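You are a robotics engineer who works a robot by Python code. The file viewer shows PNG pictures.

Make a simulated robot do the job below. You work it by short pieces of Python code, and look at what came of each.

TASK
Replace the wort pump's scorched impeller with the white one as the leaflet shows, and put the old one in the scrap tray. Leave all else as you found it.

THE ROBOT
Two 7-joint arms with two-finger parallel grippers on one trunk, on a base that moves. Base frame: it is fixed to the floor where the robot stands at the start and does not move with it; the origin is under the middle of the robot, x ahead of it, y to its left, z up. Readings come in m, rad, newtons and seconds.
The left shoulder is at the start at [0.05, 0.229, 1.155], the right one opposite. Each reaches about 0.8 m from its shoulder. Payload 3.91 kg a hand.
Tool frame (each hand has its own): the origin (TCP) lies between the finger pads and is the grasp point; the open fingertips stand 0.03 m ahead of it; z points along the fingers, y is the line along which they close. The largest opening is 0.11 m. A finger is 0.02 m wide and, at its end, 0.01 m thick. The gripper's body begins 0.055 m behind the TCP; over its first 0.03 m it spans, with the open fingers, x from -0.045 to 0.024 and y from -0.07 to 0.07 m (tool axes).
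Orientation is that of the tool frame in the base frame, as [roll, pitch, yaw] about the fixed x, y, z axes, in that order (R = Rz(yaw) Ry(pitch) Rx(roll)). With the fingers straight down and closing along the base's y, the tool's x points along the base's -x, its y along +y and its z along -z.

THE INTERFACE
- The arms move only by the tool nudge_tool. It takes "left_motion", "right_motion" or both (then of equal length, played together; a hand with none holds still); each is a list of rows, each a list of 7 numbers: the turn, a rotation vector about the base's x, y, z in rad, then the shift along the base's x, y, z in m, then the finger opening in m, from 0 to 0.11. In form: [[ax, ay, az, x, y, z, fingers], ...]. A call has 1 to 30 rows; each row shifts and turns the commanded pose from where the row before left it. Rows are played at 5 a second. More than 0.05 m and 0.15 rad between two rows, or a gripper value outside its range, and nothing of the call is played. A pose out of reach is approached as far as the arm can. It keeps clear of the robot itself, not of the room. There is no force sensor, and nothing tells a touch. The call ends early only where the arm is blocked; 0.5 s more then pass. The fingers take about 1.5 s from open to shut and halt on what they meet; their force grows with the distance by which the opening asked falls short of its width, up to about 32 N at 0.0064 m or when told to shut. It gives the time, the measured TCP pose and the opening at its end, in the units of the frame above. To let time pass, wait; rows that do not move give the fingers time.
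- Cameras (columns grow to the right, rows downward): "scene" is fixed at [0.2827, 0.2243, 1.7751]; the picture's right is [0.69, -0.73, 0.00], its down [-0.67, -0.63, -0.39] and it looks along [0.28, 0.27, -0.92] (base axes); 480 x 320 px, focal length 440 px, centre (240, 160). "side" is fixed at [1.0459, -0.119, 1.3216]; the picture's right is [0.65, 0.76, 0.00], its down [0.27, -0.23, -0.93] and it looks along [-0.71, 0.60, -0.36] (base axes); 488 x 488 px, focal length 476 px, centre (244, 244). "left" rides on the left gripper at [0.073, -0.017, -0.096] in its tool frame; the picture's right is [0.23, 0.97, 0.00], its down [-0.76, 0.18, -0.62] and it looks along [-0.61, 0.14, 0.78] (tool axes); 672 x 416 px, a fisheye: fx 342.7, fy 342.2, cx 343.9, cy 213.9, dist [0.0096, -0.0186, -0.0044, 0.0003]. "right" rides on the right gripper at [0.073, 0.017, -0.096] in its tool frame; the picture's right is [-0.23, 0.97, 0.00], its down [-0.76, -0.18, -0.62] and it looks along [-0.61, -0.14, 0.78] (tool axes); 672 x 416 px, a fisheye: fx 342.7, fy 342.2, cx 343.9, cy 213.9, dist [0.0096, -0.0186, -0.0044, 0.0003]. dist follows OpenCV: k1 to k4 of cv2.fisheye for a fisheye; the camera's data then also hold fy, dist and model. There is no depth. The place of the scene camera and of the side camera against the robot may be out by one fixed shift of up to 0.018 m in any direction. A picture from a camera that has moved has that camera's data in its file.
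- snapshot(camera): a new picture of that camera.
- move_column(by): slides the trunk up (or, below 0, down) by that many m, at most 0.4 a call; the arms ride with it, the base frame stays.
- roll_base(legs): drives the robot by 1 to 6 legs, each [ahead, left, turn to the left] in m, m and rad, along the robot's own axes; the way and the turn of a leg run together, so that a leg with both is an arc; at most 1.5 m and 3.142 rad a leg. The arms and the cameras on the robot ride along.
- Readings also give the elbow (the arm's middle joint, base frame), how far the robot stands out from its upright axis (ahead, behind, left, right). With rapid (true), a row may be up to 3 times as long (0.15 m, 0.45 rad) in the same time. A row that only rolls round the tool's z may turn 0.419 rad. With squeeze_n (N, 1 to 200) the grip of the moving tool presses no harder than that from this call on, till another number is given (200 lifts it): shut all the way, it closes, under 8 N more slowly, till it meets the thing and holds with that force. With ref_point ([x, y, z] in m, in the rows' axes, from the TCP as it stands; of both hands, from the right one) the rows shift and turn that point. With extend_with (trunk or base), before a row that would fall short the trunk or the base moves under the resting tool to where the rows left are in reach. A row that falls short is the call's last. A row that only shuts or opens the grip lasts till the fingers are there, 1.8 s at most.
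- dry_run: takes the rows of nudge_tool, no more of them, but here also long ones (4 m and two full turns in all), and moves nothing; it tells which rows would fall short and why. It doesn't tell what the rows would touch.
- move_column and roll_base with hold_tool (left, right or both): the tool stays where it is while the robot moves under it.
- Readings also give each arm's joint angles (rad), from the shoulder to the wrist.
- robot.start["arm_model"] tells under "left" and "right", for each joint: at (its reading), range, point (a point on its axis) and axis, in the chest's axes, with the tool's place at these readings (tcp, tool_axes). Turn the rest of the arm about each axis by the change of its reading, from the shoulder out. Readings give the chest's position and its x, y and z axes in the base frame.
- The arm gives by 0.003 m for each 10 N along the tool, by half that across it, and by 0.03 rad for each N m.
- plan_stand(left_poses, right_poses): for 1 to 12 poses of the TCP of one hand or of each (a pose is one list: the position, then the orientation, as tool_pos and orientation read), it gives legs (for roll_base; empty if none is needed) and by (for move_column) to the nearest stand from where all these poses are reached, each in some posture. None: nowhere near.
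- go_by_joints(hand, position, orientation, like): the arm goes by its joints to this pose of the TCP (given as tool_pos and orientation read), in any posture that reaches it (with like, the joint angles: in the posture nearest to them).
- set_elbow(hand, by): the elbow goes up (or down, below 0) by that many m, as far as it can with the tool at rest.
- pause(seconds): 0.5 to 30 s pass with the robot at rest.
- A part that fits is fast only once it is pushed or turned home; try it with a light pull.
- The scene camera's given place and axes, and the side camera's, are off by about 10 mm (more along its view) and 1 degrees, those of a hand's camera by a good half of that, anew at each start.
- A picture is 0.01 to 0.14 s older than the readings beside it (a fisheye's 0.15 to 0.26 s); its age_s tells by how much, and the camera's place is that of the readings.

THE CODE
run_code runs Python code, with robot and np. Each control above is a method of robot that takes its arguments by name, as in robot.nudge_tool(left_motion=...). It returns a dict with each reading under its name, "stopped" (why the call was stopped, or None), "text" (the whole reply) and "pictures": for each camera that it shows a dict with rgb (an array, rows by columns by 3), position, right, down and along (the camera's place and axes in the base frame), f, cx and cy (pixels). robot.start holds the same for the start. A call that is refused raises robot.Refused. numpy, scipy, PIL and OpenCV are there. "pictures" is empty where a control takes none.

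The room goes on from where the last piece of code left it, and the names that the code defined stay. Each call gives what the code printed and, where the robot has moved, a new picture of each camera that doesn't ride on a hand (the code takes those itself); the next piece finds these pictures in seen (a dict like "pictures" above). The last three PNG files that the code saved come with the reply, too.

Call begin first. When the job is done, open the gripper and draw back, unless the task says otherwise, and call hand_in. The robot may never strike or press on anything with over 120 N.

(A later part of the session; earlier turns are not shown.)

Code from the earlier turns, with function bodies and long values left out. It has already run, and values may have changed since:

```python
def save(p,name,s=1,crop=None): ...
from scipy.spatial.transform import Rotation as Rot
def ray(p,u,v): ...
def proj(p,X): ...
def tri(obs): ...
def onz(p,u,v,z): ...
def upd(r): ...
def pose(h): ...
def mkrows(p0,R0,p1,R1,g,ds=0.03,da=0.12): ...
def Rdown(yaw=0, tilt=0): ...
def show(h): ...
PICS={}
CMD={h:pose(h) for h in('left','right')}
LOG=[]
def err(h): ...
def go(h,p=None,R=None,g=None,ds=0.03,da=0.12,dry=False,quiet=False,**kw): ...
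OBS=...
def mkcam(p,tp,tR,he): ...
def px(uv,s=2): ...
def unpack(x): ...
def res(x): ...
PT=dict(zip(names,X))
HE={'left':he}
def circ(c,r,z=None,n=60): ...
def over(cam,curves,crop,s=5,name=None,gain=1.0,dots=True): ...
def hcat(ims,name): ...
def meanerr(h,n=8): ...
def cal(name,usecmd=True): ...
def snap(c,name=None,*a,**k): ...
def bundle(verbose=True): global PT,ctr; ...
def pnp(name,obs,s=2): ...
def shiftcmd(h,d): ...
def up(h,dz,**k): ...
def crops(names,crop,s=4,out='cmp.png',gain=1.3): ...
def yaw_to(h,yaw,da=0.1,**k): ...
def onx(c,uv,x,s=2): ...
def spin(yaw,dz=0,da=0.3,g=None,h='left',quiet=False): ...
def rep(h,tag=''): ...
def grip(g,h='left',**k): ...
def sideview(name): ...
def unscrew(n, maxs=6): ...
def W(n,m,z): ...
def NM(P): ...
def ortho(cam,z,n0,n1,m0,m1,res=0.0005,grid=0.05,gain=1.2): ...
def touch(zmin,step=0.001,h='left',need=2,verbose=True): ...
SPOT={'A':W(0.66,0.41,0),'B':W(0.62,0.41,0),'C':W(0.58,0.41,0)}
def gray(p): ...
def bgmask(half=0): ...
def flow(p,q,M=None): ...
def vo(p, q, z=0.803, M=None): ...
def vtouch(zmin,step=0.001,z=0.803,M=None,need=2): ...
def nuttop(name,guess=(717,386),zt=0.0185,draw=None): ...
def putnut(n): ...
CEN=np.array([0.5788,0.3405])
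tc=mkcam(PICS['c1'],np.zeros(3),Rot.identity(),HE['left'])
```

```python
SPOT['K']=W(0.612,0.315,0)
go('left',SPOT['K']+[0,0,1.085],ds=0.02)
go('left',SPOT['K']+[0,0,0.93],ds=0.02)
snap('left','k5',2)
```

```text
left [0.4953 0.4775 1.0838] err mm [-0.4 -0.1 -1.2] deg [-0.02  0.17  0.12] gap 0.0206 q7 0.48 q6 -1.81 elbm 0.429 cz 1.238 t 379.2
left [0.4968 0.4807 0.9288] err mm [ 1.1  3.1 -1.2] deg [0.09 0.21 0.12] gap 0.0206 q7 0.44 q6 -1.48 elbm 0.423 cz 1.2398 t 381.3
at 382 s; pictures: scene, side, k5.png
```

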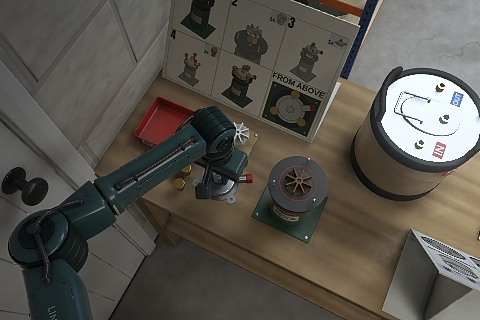

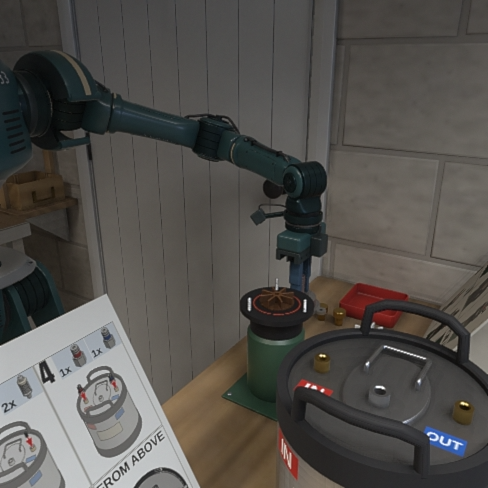

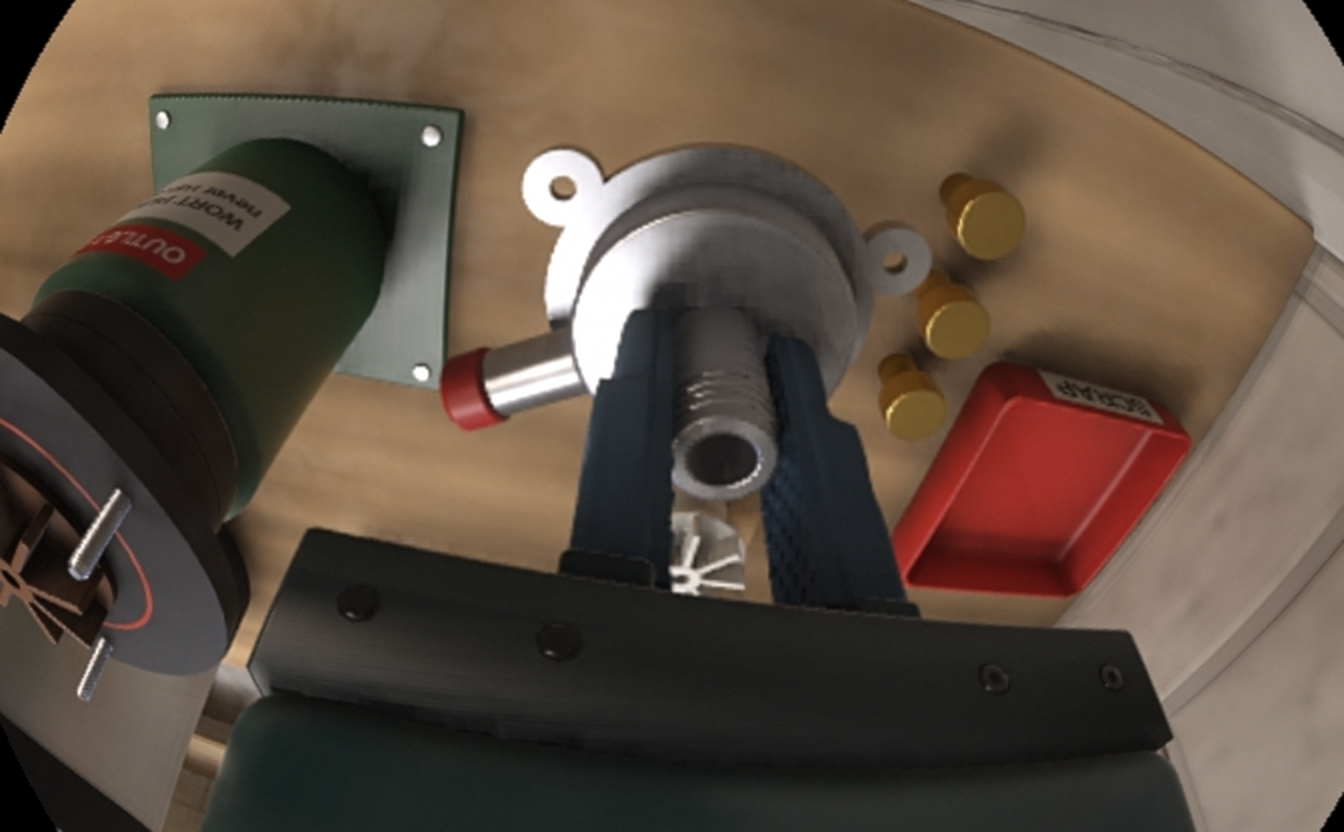

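```python
MK=bgmask();MK[60:,205:480]=0;MK[130:,:130]=0
go('left',SPOT['K']+[0,0,0.866],ds=0.01)
ok=vtouch(0.850,M=MK,need=3)
snap('left','k6',2)
```

```text
left [0.496  0.4778 0.8656] err mm [ 0.3  0.2 -0.4] deg [-0.02  0.17  0.12] gap 0.0206 q7 0.41 q6 -1.36 elbm 0.412 cz 1.2397 t 383.6
cmd z 0.8650 read 0.8645 vo [-0.64 -0.76 -1.14]
cmd z 0.8640 read 0.8635 vo [ 0.01  0.51 -1.31]
cmd z 0.8630 read 0.8631 vo [ 0.07 -0.06 -0.97]
cmd z 0.8620 read 0.8622 vo [ 0.2   0.01 -1.52]
cmd z 0.8610 read 0.8605 vo [-0.8   0.71 -0.79]
cmd z 0.8600 read 0.8604 vo [ 1.77 -0.26 -1.04]
cmd z 0.8590 read 0.8590 vo [-0.74  1.06 -0.93]
cmd z 0.8580 read 0.8583 vo [ 0.3  -1.45 -1.56]
cmd z 0.8570 read 0.8579 vo [ 0.14  0.09 -1.01]
cmd z 0.8560 read 0.8555 vo [ 0.15 -0.01 -0.64]
cmd z 0.8550 read 0.8555 vo [ 0.09  0.02 -0.01]
cmd z 0.8540 read 0.8555 vo [ 0.04 -0.06 -0.05]
cmd z 0.8530 read 0.8555 vo [-0.23 -0.07 -0.04]
at 397 s; pictures: scene, side, k6.png
```

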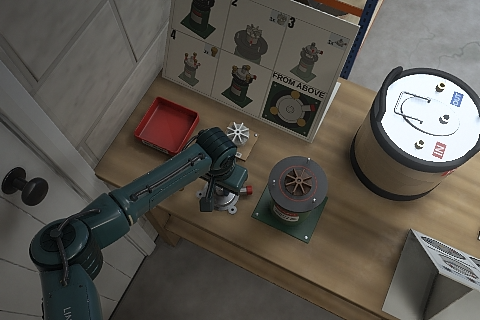

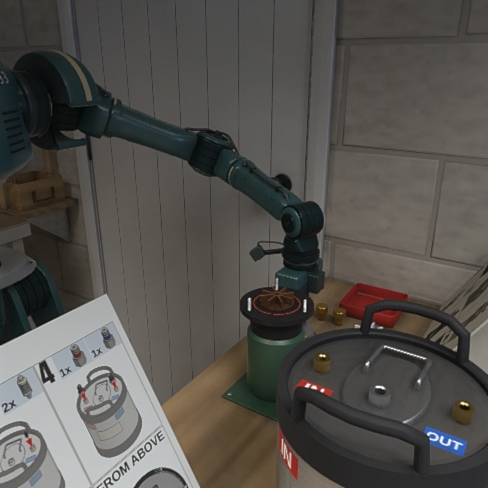

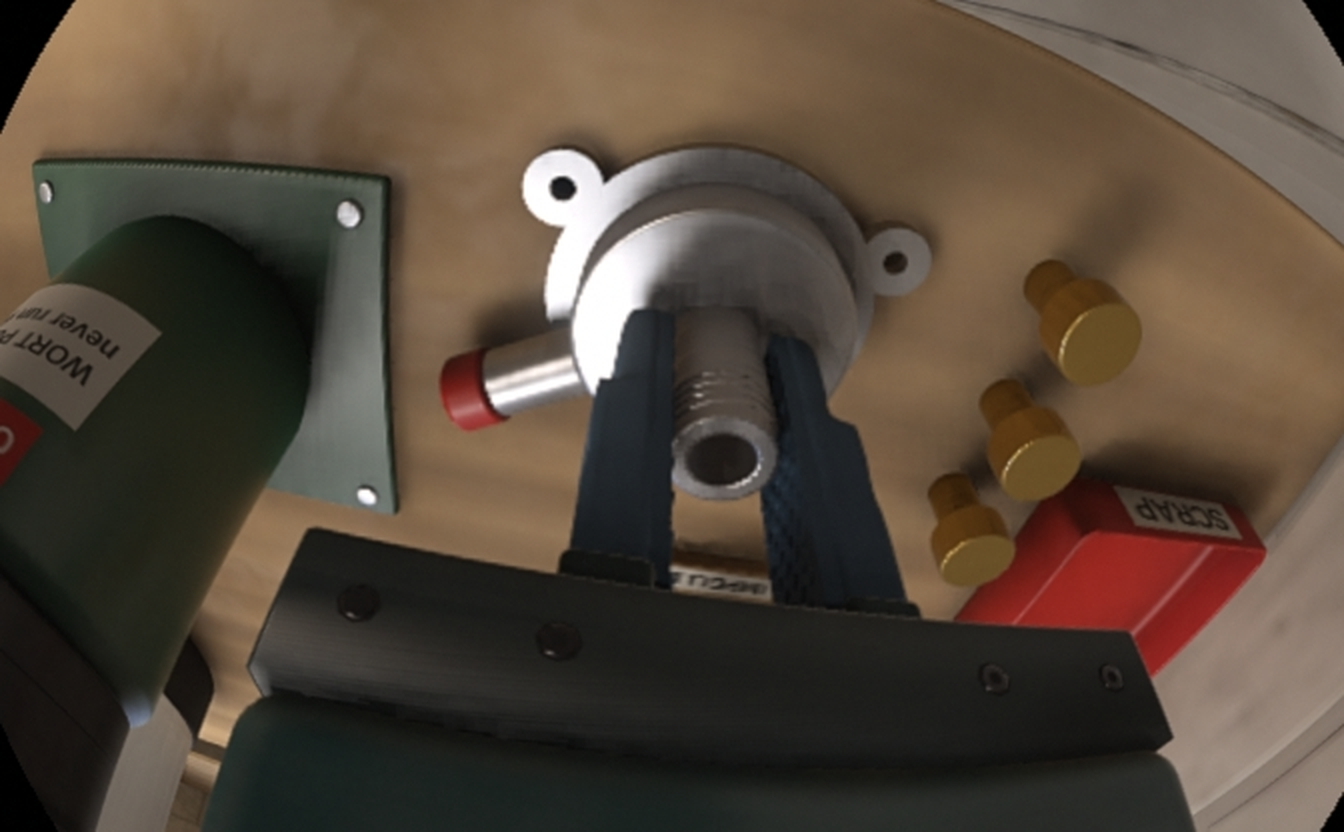

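```python
go('left',SPOT['K']+[0,0,0.8558],quiet=True)
go('left',g=0.024,quiet=True);go('left',g=0.04)
snap('left','k7',2)
go('left',SPOT['K']+[0,0,0.91],ds=0.012,quiet=True)
go('left',SPOT['K']+[0,0,1.06],quiet=True)
go('left',[*CEN,1.04],g=0.07)
snap('left','i1',2)
go('left',[0.55,0.333,1.045],Rdown(16.7,35))
snap('left','i2',2)
go('left',[*CEN,1.04],Rdown(16.7))
spin(-60)
snap('left','i3',2)
```

```text
left [0.4938 0.4766 0.8563] err mm [-1.9 -1.   0.5] deg [-0.02  0.17  0.24] gap 0.0399 q7 0.40 q6 -1.34 elbm 0.409 cz 1.2397 t 399.0
left [0.5788 0.3406 1.0403] err mm [0.  0.1 0.3] deg [0.2  0.24 0.24] gap 0.0696 q7 0.73 q6 -1.76 elbm 0.343 cz 1.2384 t 404.4
left [0.5513 0.3339 1.0457] err mm [1.3 0.9 0.7] deg [-0.27 -0.03  0.22] gap 0.0696 q7 1.07 q6 -1.41 elbm 0.412 cz 1.2389 t 406.4
left [0.5804 0.3411 1.041 ] err mm [1.6 0.6 1. ] deg [-0.63 -0.01  0.24] gap 0.0696 q7 0.73 q6 -1.74 elbm 0.342 cz 1.2384 t 408.5
spin -60 [0.5798 0.34   1.0392] err [ 1.  -0.5 -0.8] [0.12 0.03 0.21] gap 0.0696 q7 -0.60 elbm 0.344 cz 1.2382 t 409.9
at 410 s; pictures: scene, side, i1.png, i2.png, i3.png
```

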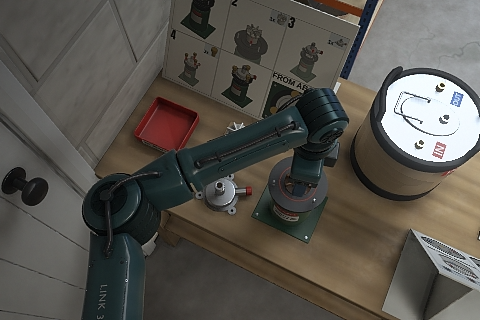

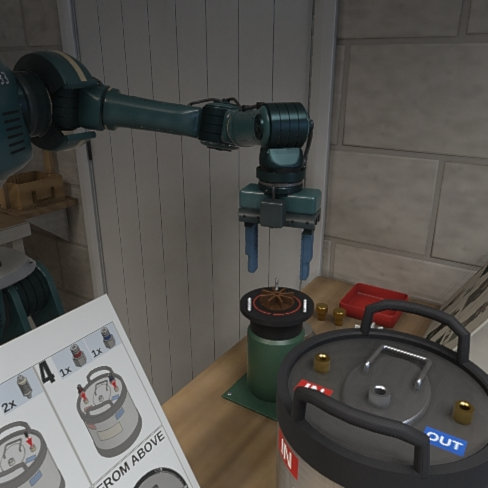

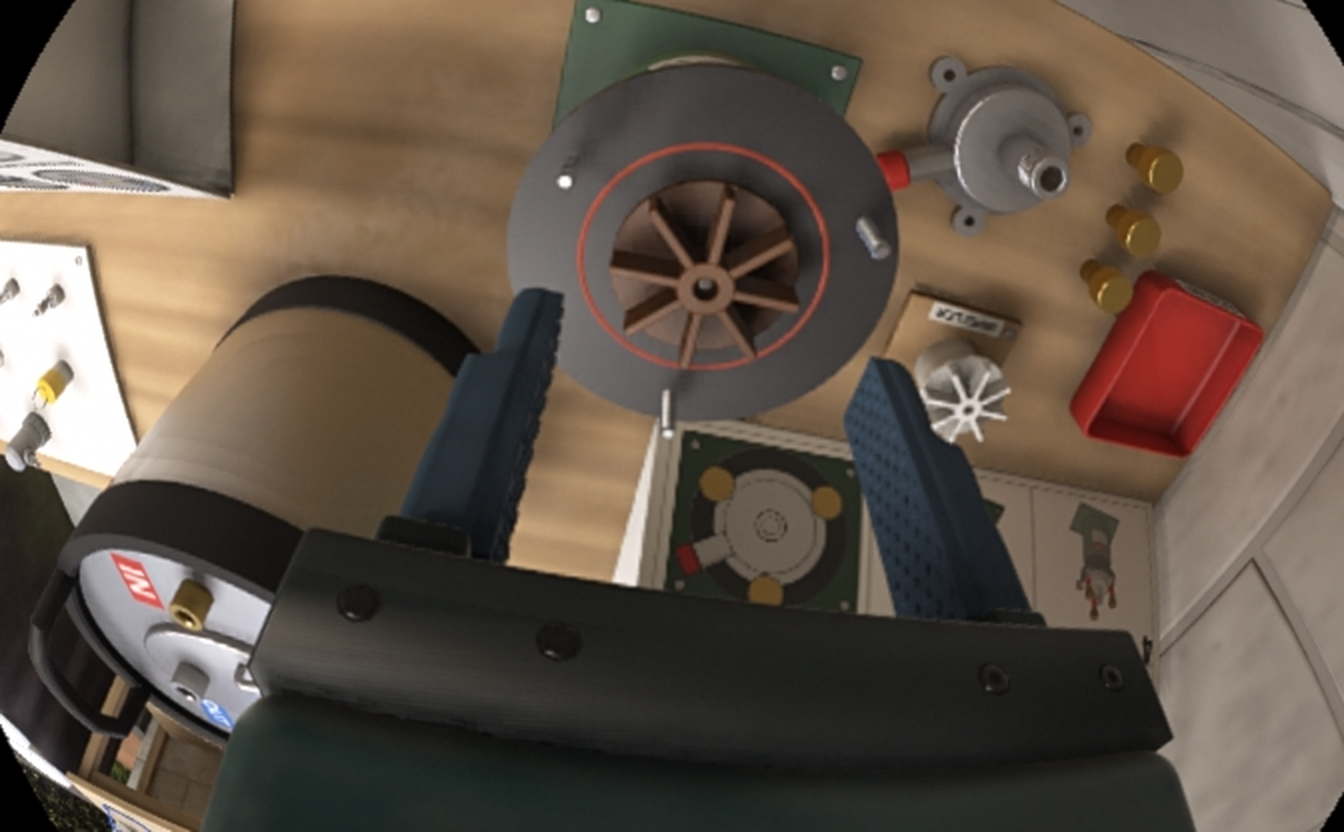

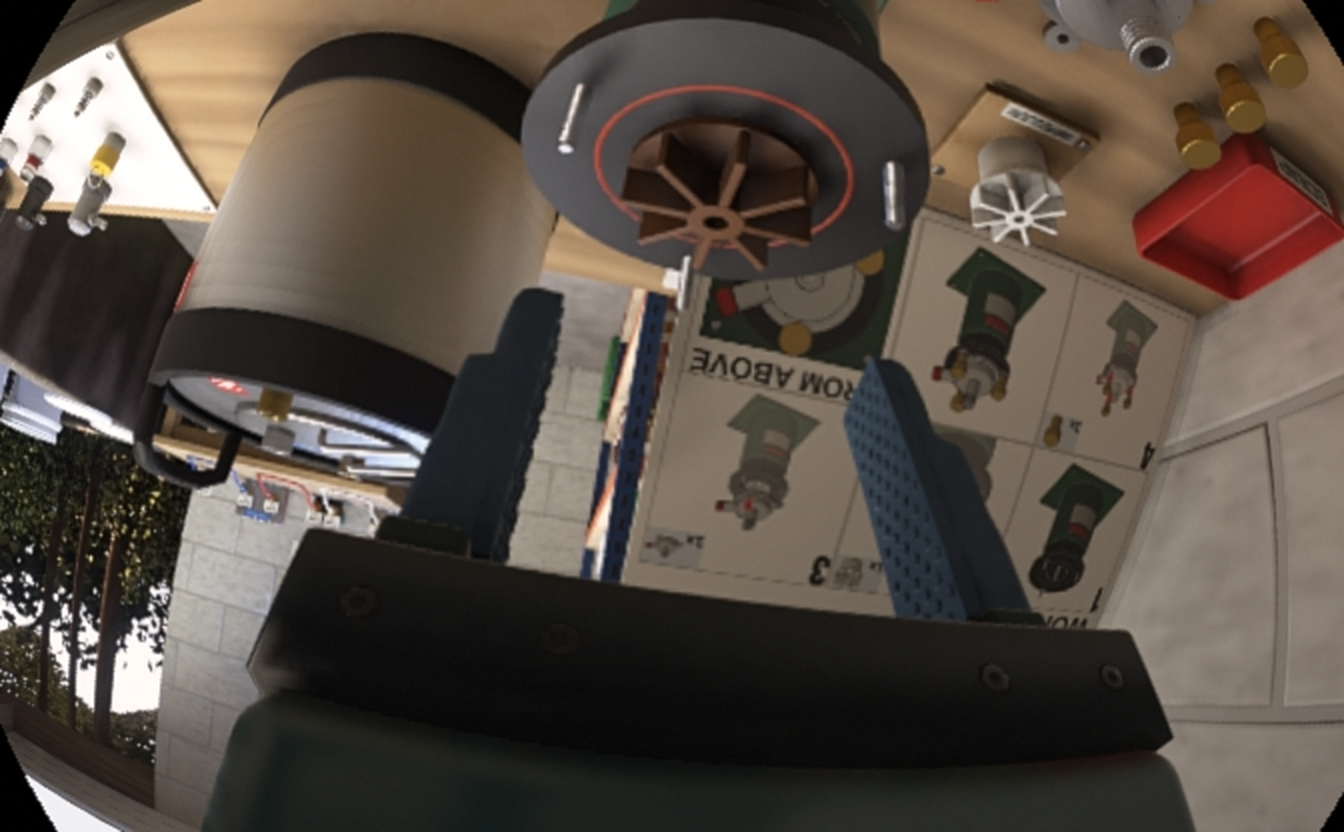

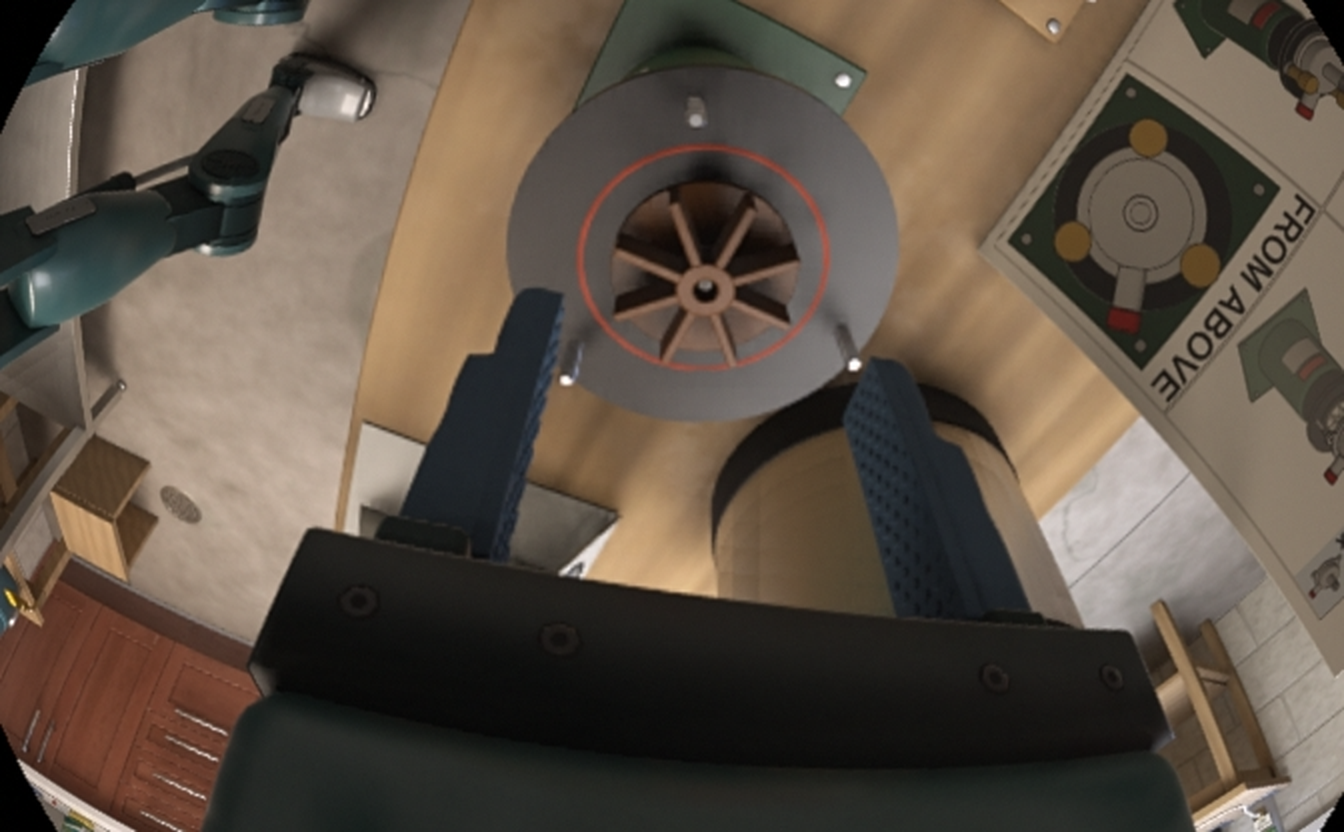

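```python
OBS['i1']=dict(old=(705,287),stB=(565,181),stA=(880,251),stC=(667,433),sFR=(593,15),sFL=(839,72),imp=(968,410),N1=(716,484),N2=(826,502),N3=(765,592),NC=(770,525))
OBS['i2']=dict(old=(716,223),stB=(566,148),stA=(895,224),stC=(682,305),imp=(1018,219),isc=(938,170),N3=(795,339))
OBS['i3']=dict(old=(706,290),stA=(696,119),stB=(567,379),stC=(854,364),sBL=(843,80),isc=(1053,26),N1=(1073,242),N2=(1149,138),N3=(1201,265),NC=(1141,213))
OBS['k0']=dict(inlet=(703,303),stB=(584,142),stA=(845,197),stC=(669,363),sFR=(600,11),sFL=(822,63),imp=(945,370),isc=(864,361),N1=(713,442),N3=(759,543),NC=(763,481))
bundle()
c=PICS['i1']['cal']
for uv in [(730,195),(790,243),(798,305),(754,358),(685,365),(626,330),(611,268),(652,209)]:
    v=onz(c,*px(uv),PT['old'][2])-PT['old'];print(np.linalg.norm(v).round(4),np.degrees(np.arctan2(v[1],v[0])).round(1))
cur=[circ(PT['old'],0.024),circ(PT['old'],0.025,0.963),circ(PT['old'],0.034,0.960),circ(PT['old'],0.057,0.960)]
over(PICS['i2']['cal'],cur,(250,0,480,170),6,'o1.png',1.6)
```

```text
he [ 0.0081 -0.0098 -0.005  -0.0066  0.0057  0.0074] rms 0.705659459715795
a1 true-cmd [ 0.1 -1.2 -0.1] [-0.07  0.04  0.11]
i1 true-cmd [-0.   1.   0.1] [0.01 0.09 0.23]
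i2 true-cmd [0.7 1.2 0.5] [-0.4  -0.13  0.17]
i3 true-cmd [ 0.8 -0.3 -0.4] [ 0.13 -0.05  0.24]
k0 true-cmd [-0.4  1.1  0.5] [0.02 0.3  0.1 ]
A [0.5442 0.3727 0.9981]
B [0.568  0.2936 0.998 ]
C [0.6245 0.3538 0.9983]
N1 [0.7418 0.45   0.8447]
N2 [0.7229 0.5185 0.8437]
N3 [0.7615 0.4932 0.8973]
NC [0.7423 0.4874 0.8615]
imp [0.6178 0.5381 0.8559]
inlet [0.579  0.3401 1.0235]
isc [0.6571 0.5168 0.8115]
old [0.5784 0.3401 0.9766]
sBL [0.6093 0.4112 0.8093]
sFL [0.5146 0.3825 0.8099]
sFR [0.5489 0.269  0.8097]
stA [0.5438 0.3725 0.9797]
stB [0.5678 0.294  0.9802]
stC [0.6249 0.3542 0.9793]
0.0273 -162.4
0.0258 151.8
0.026 109.1
0.0265 62.6
0.0253 17.5
0.0253 -29.5
0.0257 -74.3
0.0266 -119.1
at 410 s; pictures: o1.png
```

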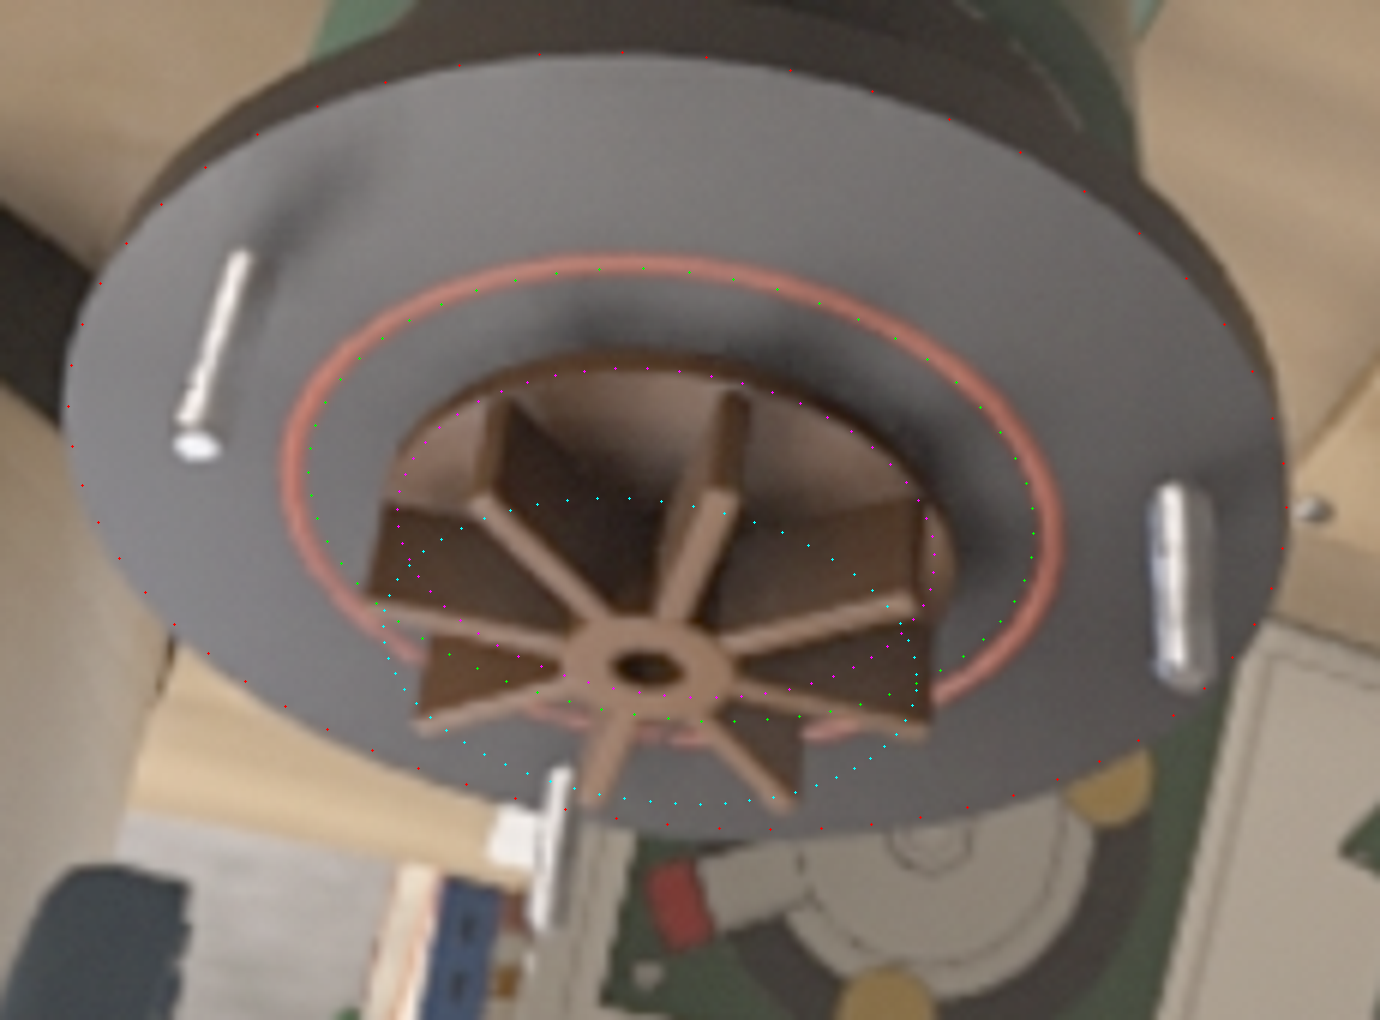

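```python
spin(17.0)
CEN=np.array([0.5785,0.3398])
go('left',[*CEN,1.01],g=0.064,ds=0.01)
go('left',[*CEN,0.9935],ds=0.005)
snap('left','i4',2)
go('left',g=0.0,squeeze_n=15)
go('left',g=0.0,squeeze_n=200)
snap('left','i5',2)
```

```text
spin 17 [0.5798 0.3397 1.0396] err [ 1.  -0.8 -0.4] [ 0.12 -0.08  0.34] gap 0.0696 q7 0.74 elbm 0.342 cz 1.2378 t 411.9
left [0.5773 0.3399 1.0098] err mm [-1.2  0.1 -0.2] deg [ 0.12 -0.08  0.22] gap 0.0636 q7 0.73 q6 -1.68 elbm 0.342 cz 1.2378 t 413.2
left [0.5808 0.3409 0.9927] err mm [ 2.3  1.1 -0.8] deg [ 0.12 -0.08  0.22] gap 0.0636 q7 0.73 q6 -1.66 elbm 0.344 cz 1.2378 t 414.4
left [0.5806 0.3412 0.9928] err mm [ 2.1  1.4 -0.7] deg [ 0.12 -0.08  0.22] gap 0.0536 q7 0.73 q6 -1.66 elbm 0.344 cz 1.2378 t 416.0
left [0.5806 0.3412 0.9928] err mm [ 2.1  1.4 -0.7] deg [ 0.12 -0.08  0.22] gap 0.0533 q7 0.73 q6 -1.66 elbm 0.342 cz 1.2378 t 416.3
at 417 s; pictures: scene, side, i4.png, i5.png
```

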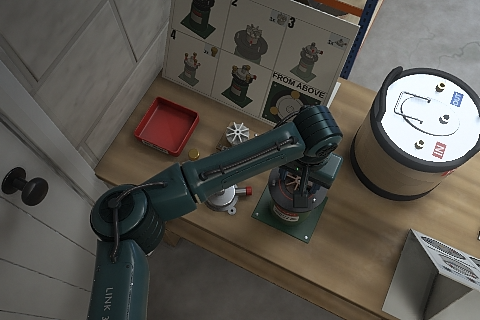

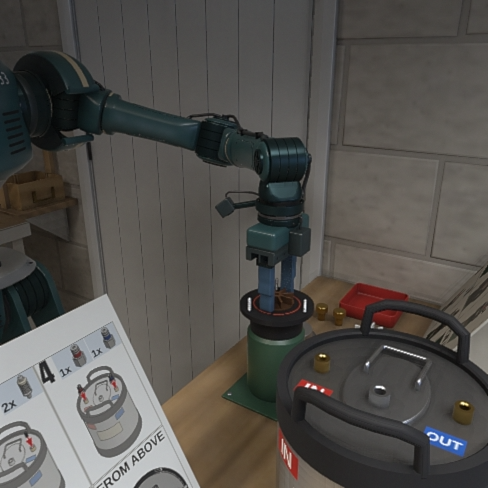

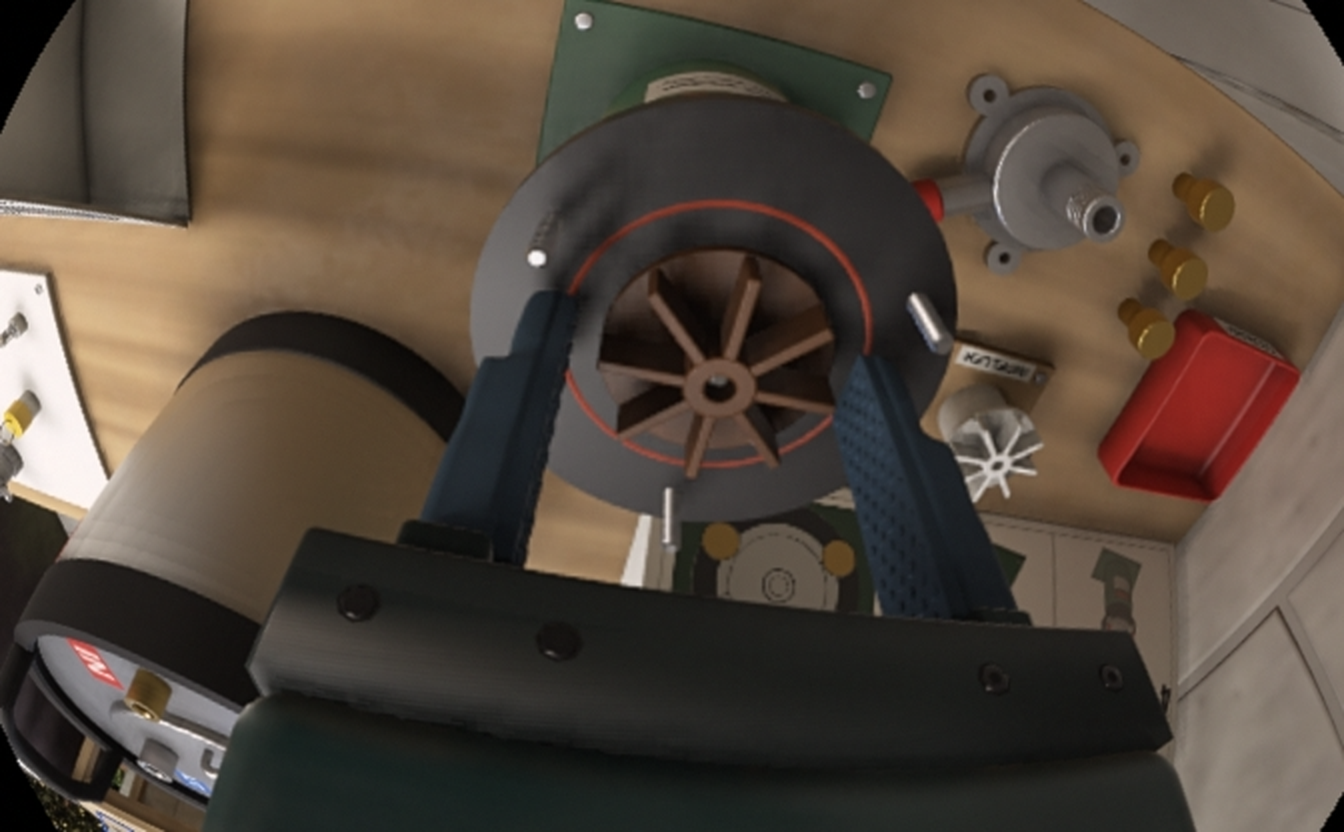

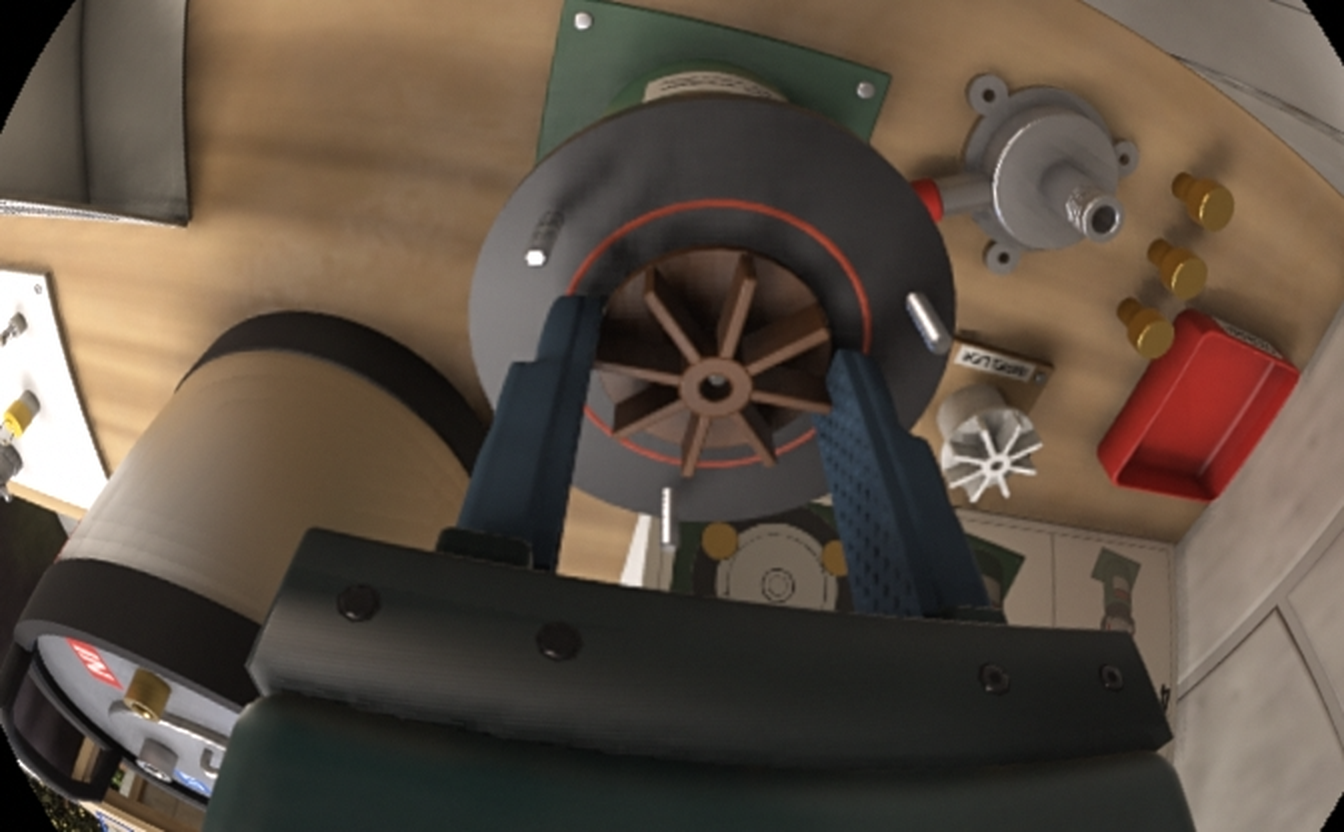

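```python
for i in range(8):
    up('left',0.003,ds=0.003)
    if err('left')[0][2]<-6: print('stuck');break
snap('left','i6',2)
```

```text
left [0.5799 0.3403 0.994 ] err mm [ 1.4  0.5 -2.5] deg [ 0.23 -0.05  0.22] gap 0.0532 q7 0.73 q6 -1.66 elbm 0.341 cz 1.2378 t 417.6
left [0.5784 0.3398 0.999 ] err mm [-0.1  0.  -0.5] deg [ 0.12 -0.08  0.22] gap 0.0532 q7 0.73 q6 -1.67 elbm 0.341 cz 1.2378 t 418.4
left [0.5792 0.3408 1.0019] err mm [ 0.7  1.  -0.6] deg [ 0.25 -0.1   0.22] gap 0.0532 q7 0.73 q6 -1.67 elbm 0.342 cz 1.2378 t 418.9
left [0.5801 0.34   1.0064] err mm [1.6 0.2 0.9] deg [ 0.12 -0.08  0.22] gap 0.0532 q7 0.73 q6 -1.68 elbm 0.342 cz 1.2378 t 419.4
left [0.579  0.3404 1.0083] err mm [ 0.5  0.6 -0.2] deg [ 0.12 -0.08  0.22] gap 0.0532 q7 0.73 q6 -1.69 elbm 0.342 cz 1.2378 t 419.9
left [0.5798 0.3404 1.0106] err mm [ 1.3  0.6 -0.9] deg [0.21 0.01 0.39] gap 0.0532 q7 0.73 q6 -1.70 elbm 0.341 cz 1.2378 t 420.4
left [0.5805 0.3393 1.0138] err mm [ 2.  -0.5 -0.7] deg [ 0.1  -0.03  0.39] gap 0.0532 q7 0.73 q6 -1.70 elbm 0.341 cz 1.2378 t 420.9
left [0.5792 0.3402 1.0181] err mm [0.7 0.4 0.6] deg [ 0.1  -0.03  0.39] gap 0.0532 q7 0.73 q6 -1.71 elbm 0.344 cz 1.2378 t 421.4
at 422 s; pictures: scene, side, i6.png
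```

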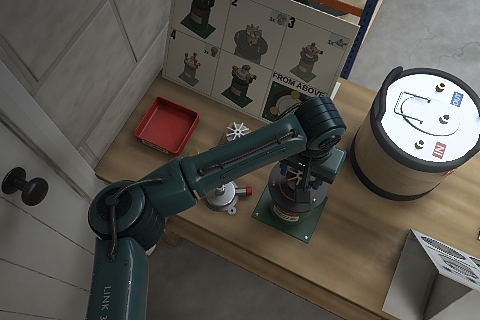

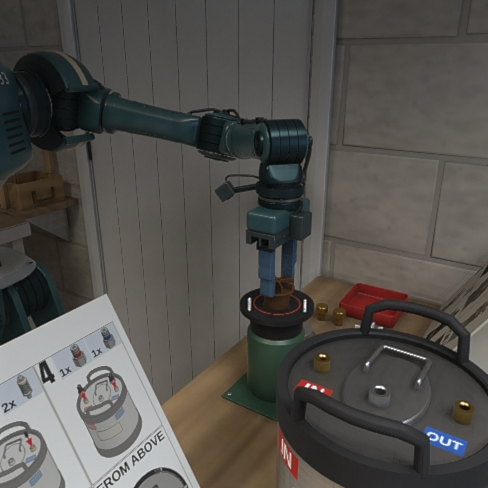

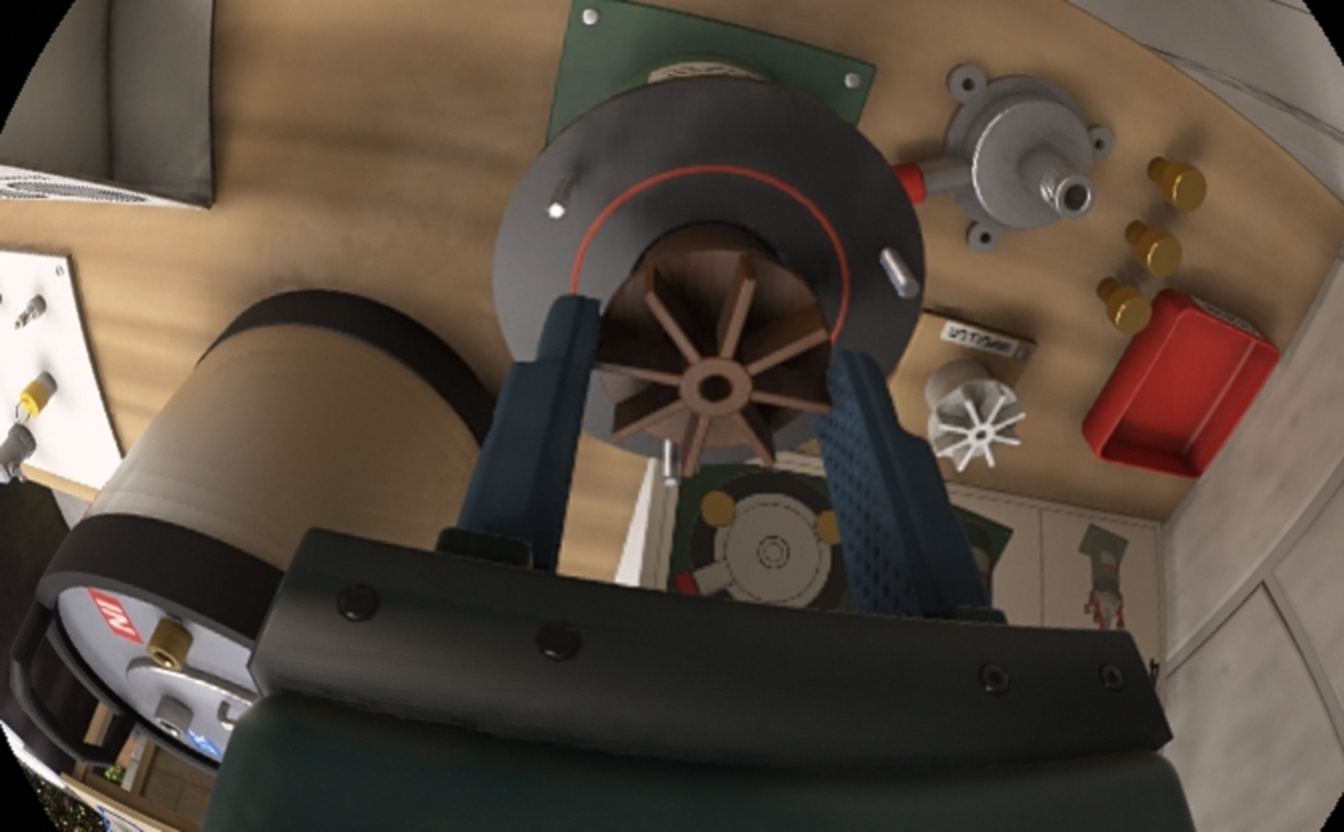

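```python
go('left',[*CEN,1.030],ds=0.003);snap('left','i7',2)
go('left',[*CEN,1.042],ds=0.003);snap('left','i8',2)
go('left',[*CEN,1.075],ds=0.006);snap('left','i9',2)
snap('side','s2',6,crop=(220,200,360,350))
```

```text
left [0.5793 0.3414 1.0308] err mm [0.8 1.6 0.8] deg [ 0.1  -0.03  0.28] gap 0.0532 q7 0.74 q6 -1.73 elbm 0.341 cz 1.2378 t 423.2
left [0.5787 0.3391 1.042 ] err mm [ 0.2 -0.7  0. ] deg [ 0.1  -0.03  0.28] gap 0.0532 q7 0.74 q6 -1.75 elbm 0.341 cz 1.2378 t 425.0
left [0.5795 0.3407 1.0736] err mm [ 1.   0.9 -1.4] deg [ 0.1  -0.03  0.28] gap 0.0532 q7 0.74 q6 -1.81 elbm 0.340 cz 1.2378 t 427.2
at 428 s; pictures: scene, side, i8.png, i9.png, s2.png
```

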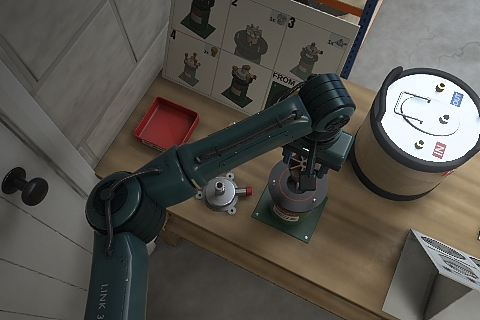

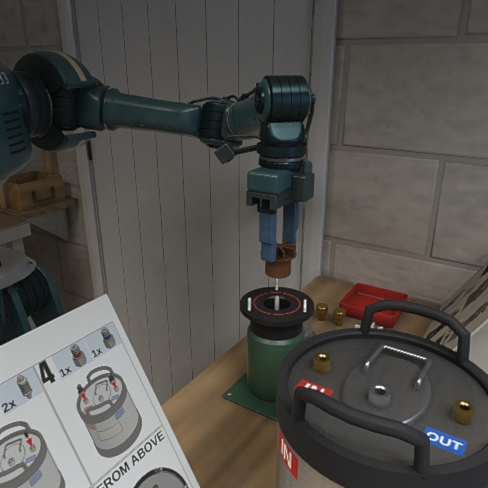

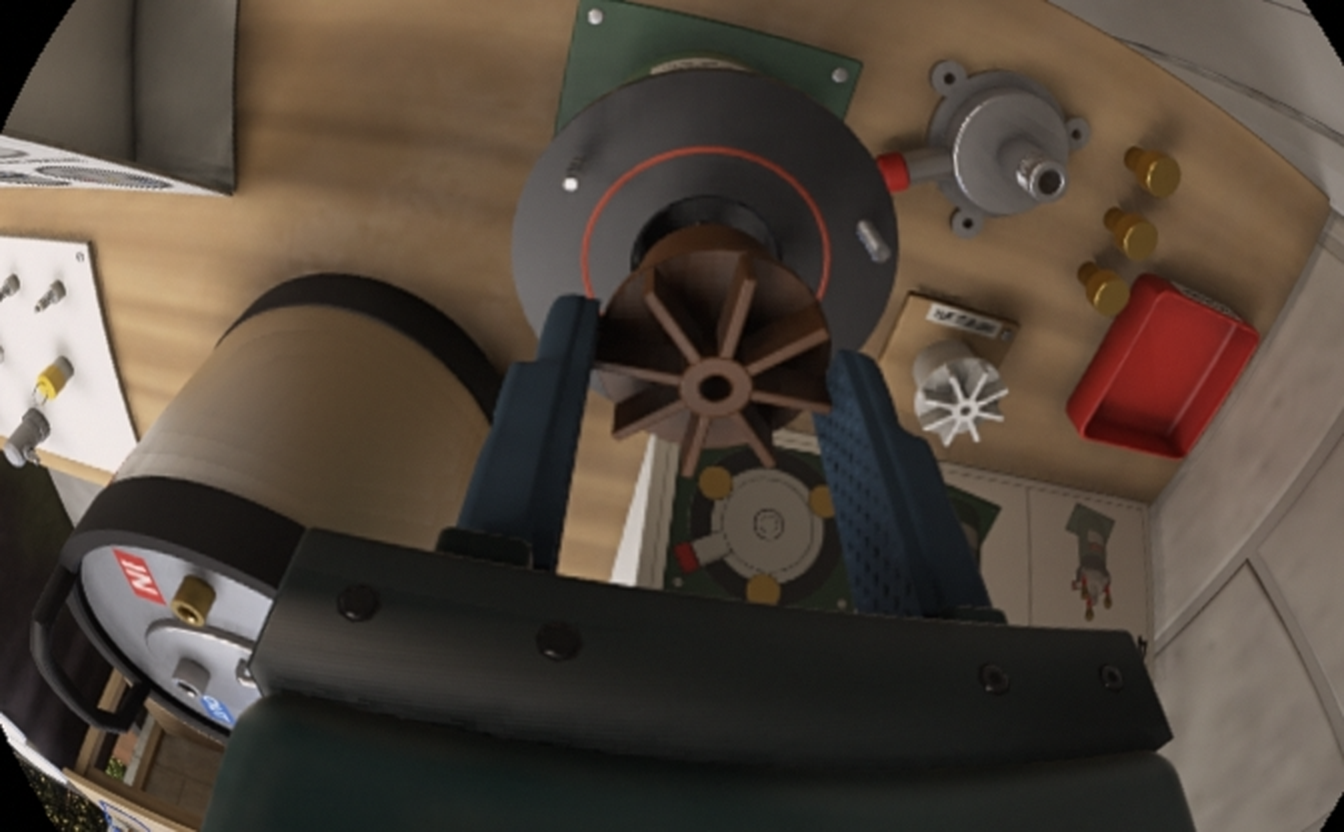

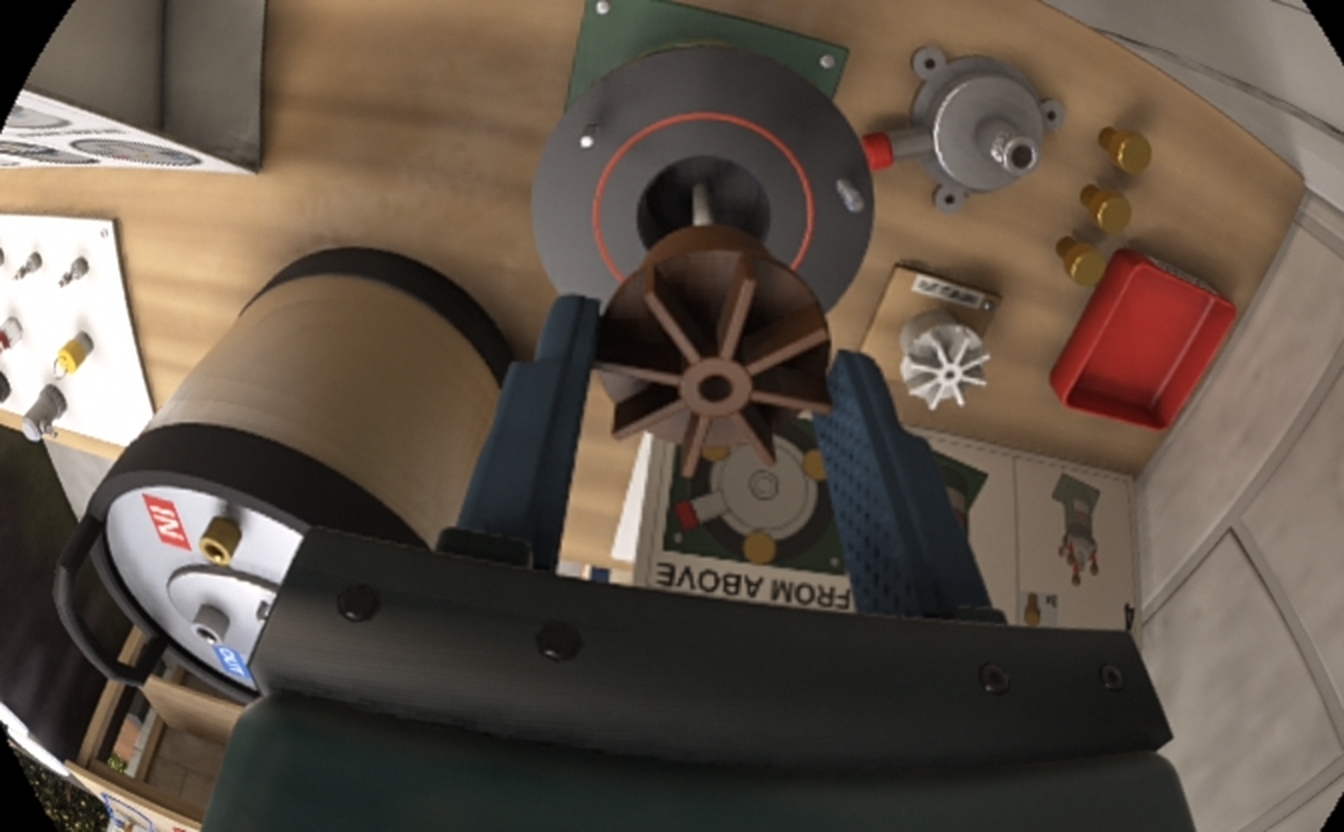

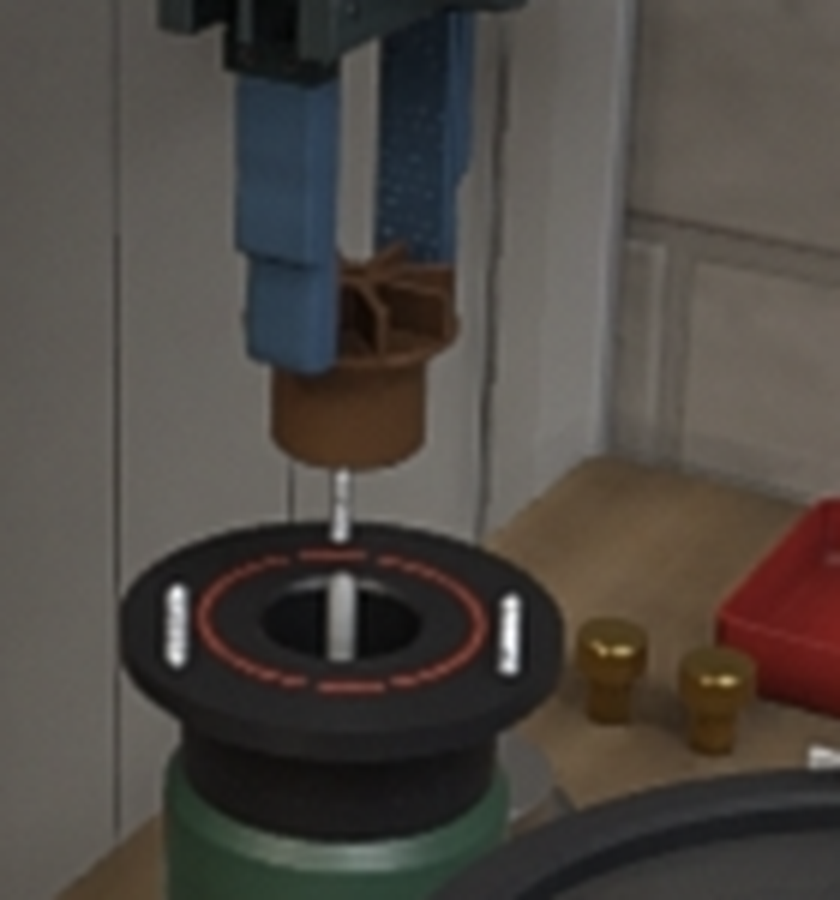

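```python
print(NM(tri([(PICS['c6']['cal'],*px((1104,317))),(PICS['c1']['cal'],*px((1213,297)))])[0]))
go('left',W(0.68,0.33,1.07),ds=0.025)
spin(100)
go('left',W(0.69,0.505,0.95),dry=True)
go('left',W(0.69,0.505,0.86),dry=True)
```

```text
[0.6455 0.5759 0.8181]
left [0.5573 0.5118 1.0699] err mm [ 0.8  0.3 -0.1] deg [ 0.1  -0.03  0.28] gap 0.0532 q7 0.28 q6 -1.75 elbm 0.387 cz 1.2373 t 430.0
spin 100 [0.5573 0.511  1.0693] err [ 0.8 -0.5 -0.7] [-0.02  0.09  0.47] gap 0.0532 q7 1.72 elbm 0.382 cz 1.241 t 431.4
left hand would fall short: row 5 (row 5: the arm is stretched; short by 0.039 m and 0.0 rad; no clear posture reaches the last pose from here; it does with the base 0.1 m ahead and 0.0 to the left; it does with the tool turned by [0.087, -0.524, 0.0] rad about the base axes; with extend_with the robot looks for a place from which the rows are in reach)
left hand would fall short: row 5, 6 (row 5: the arm is stretched; short by 0.032 m and 0.0 rad; no clear posture reaches the last pose from here; it does with the base 0.071 m ahead and 0.071 to the left; with extend_with the robot looks for a place from which the rows are in reach)
at 431 s; pictures: scene, side
```

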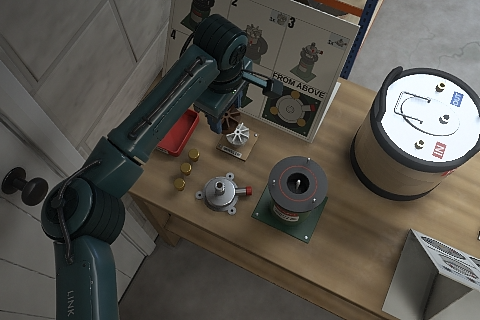

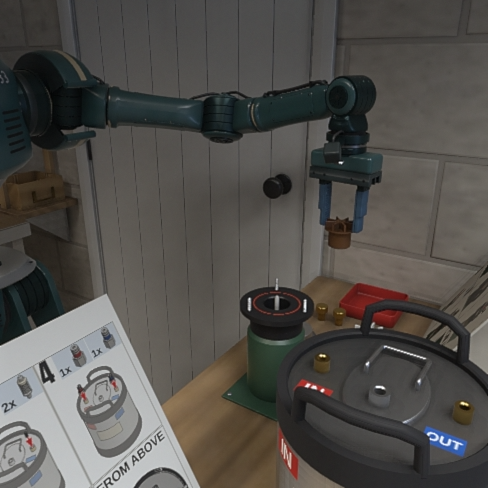

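```python
go('left',W(0.62,0.33,1.07),ds=0.025)
r=upd(robot.roll_base(legs=[[0.07,0,0]]));print(r['text'])
CMD['left']=(pose('left')[0],Rdown(100));rep('left');LOG.clear()
go('left',W(0.69,0.505,0.95),dry=True)
go('left',W(0.69,0.505,0.86),dry=True)
go('left',W(0.7465,0.3376,0.87),Rdown(17),dry=True)
```

```text
left [0.498  0.4937 1.0691] err mm [-1.  -0.5 -0.9] deg [-0.05 -0.04  0.36] gap 0.0532 q7 1.88 q6 -1.81 elbm 0.430 cz 1.2371 t 432.4
time: 433.7
left_tool_pos: [0.5633, 0.5151, 1.0685]
left_orientation: [3.14, 0.0, -1.39]
left_finger_gap: 0.0532
left_joint angles: [1.306, 0.929, -1.093, 1.436, 1.375, -1.806, 1.876]
left_elbow: [0.2683, 0.5323, 1.1926]
right_tool_pos: [0.5244, -0.0539, 1.2288]
right_orientation: [3.14, -0.002, -2.819]
right_finger_gap: 0.1102
right_joint angles: [1.984, 0.859, -1.33, 2.189, -1.012, 1.841, -1.7]
right_elbow: [0.5601, -0.3351, 1.3313]
trunk travel left (down, up): [-0.457, 0.046]
robot x, y, heading: [0.1859, 0.011, 0.323]
stands out: [0.577, 0.295, 0.535, 0.515]
chest position: [0.1855, 0.0113, 1.2368]
chest axes: [[0.9486, 0.3166, -0.0007], [-0.3166, 0.9486, 0.0], [0.0007, 0.0003, 1.0]]
 [0.5633 0.5151 1.0685] err [0. 0. 0.] [-0.02  0.09  0.36] gap 0.0532 q7 1.88 elbm 0.433 cz 1.2368 t 433.7
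every row is in reach
every row is in reach
every row is in reach
at 434 s; pictures: scene, side
```

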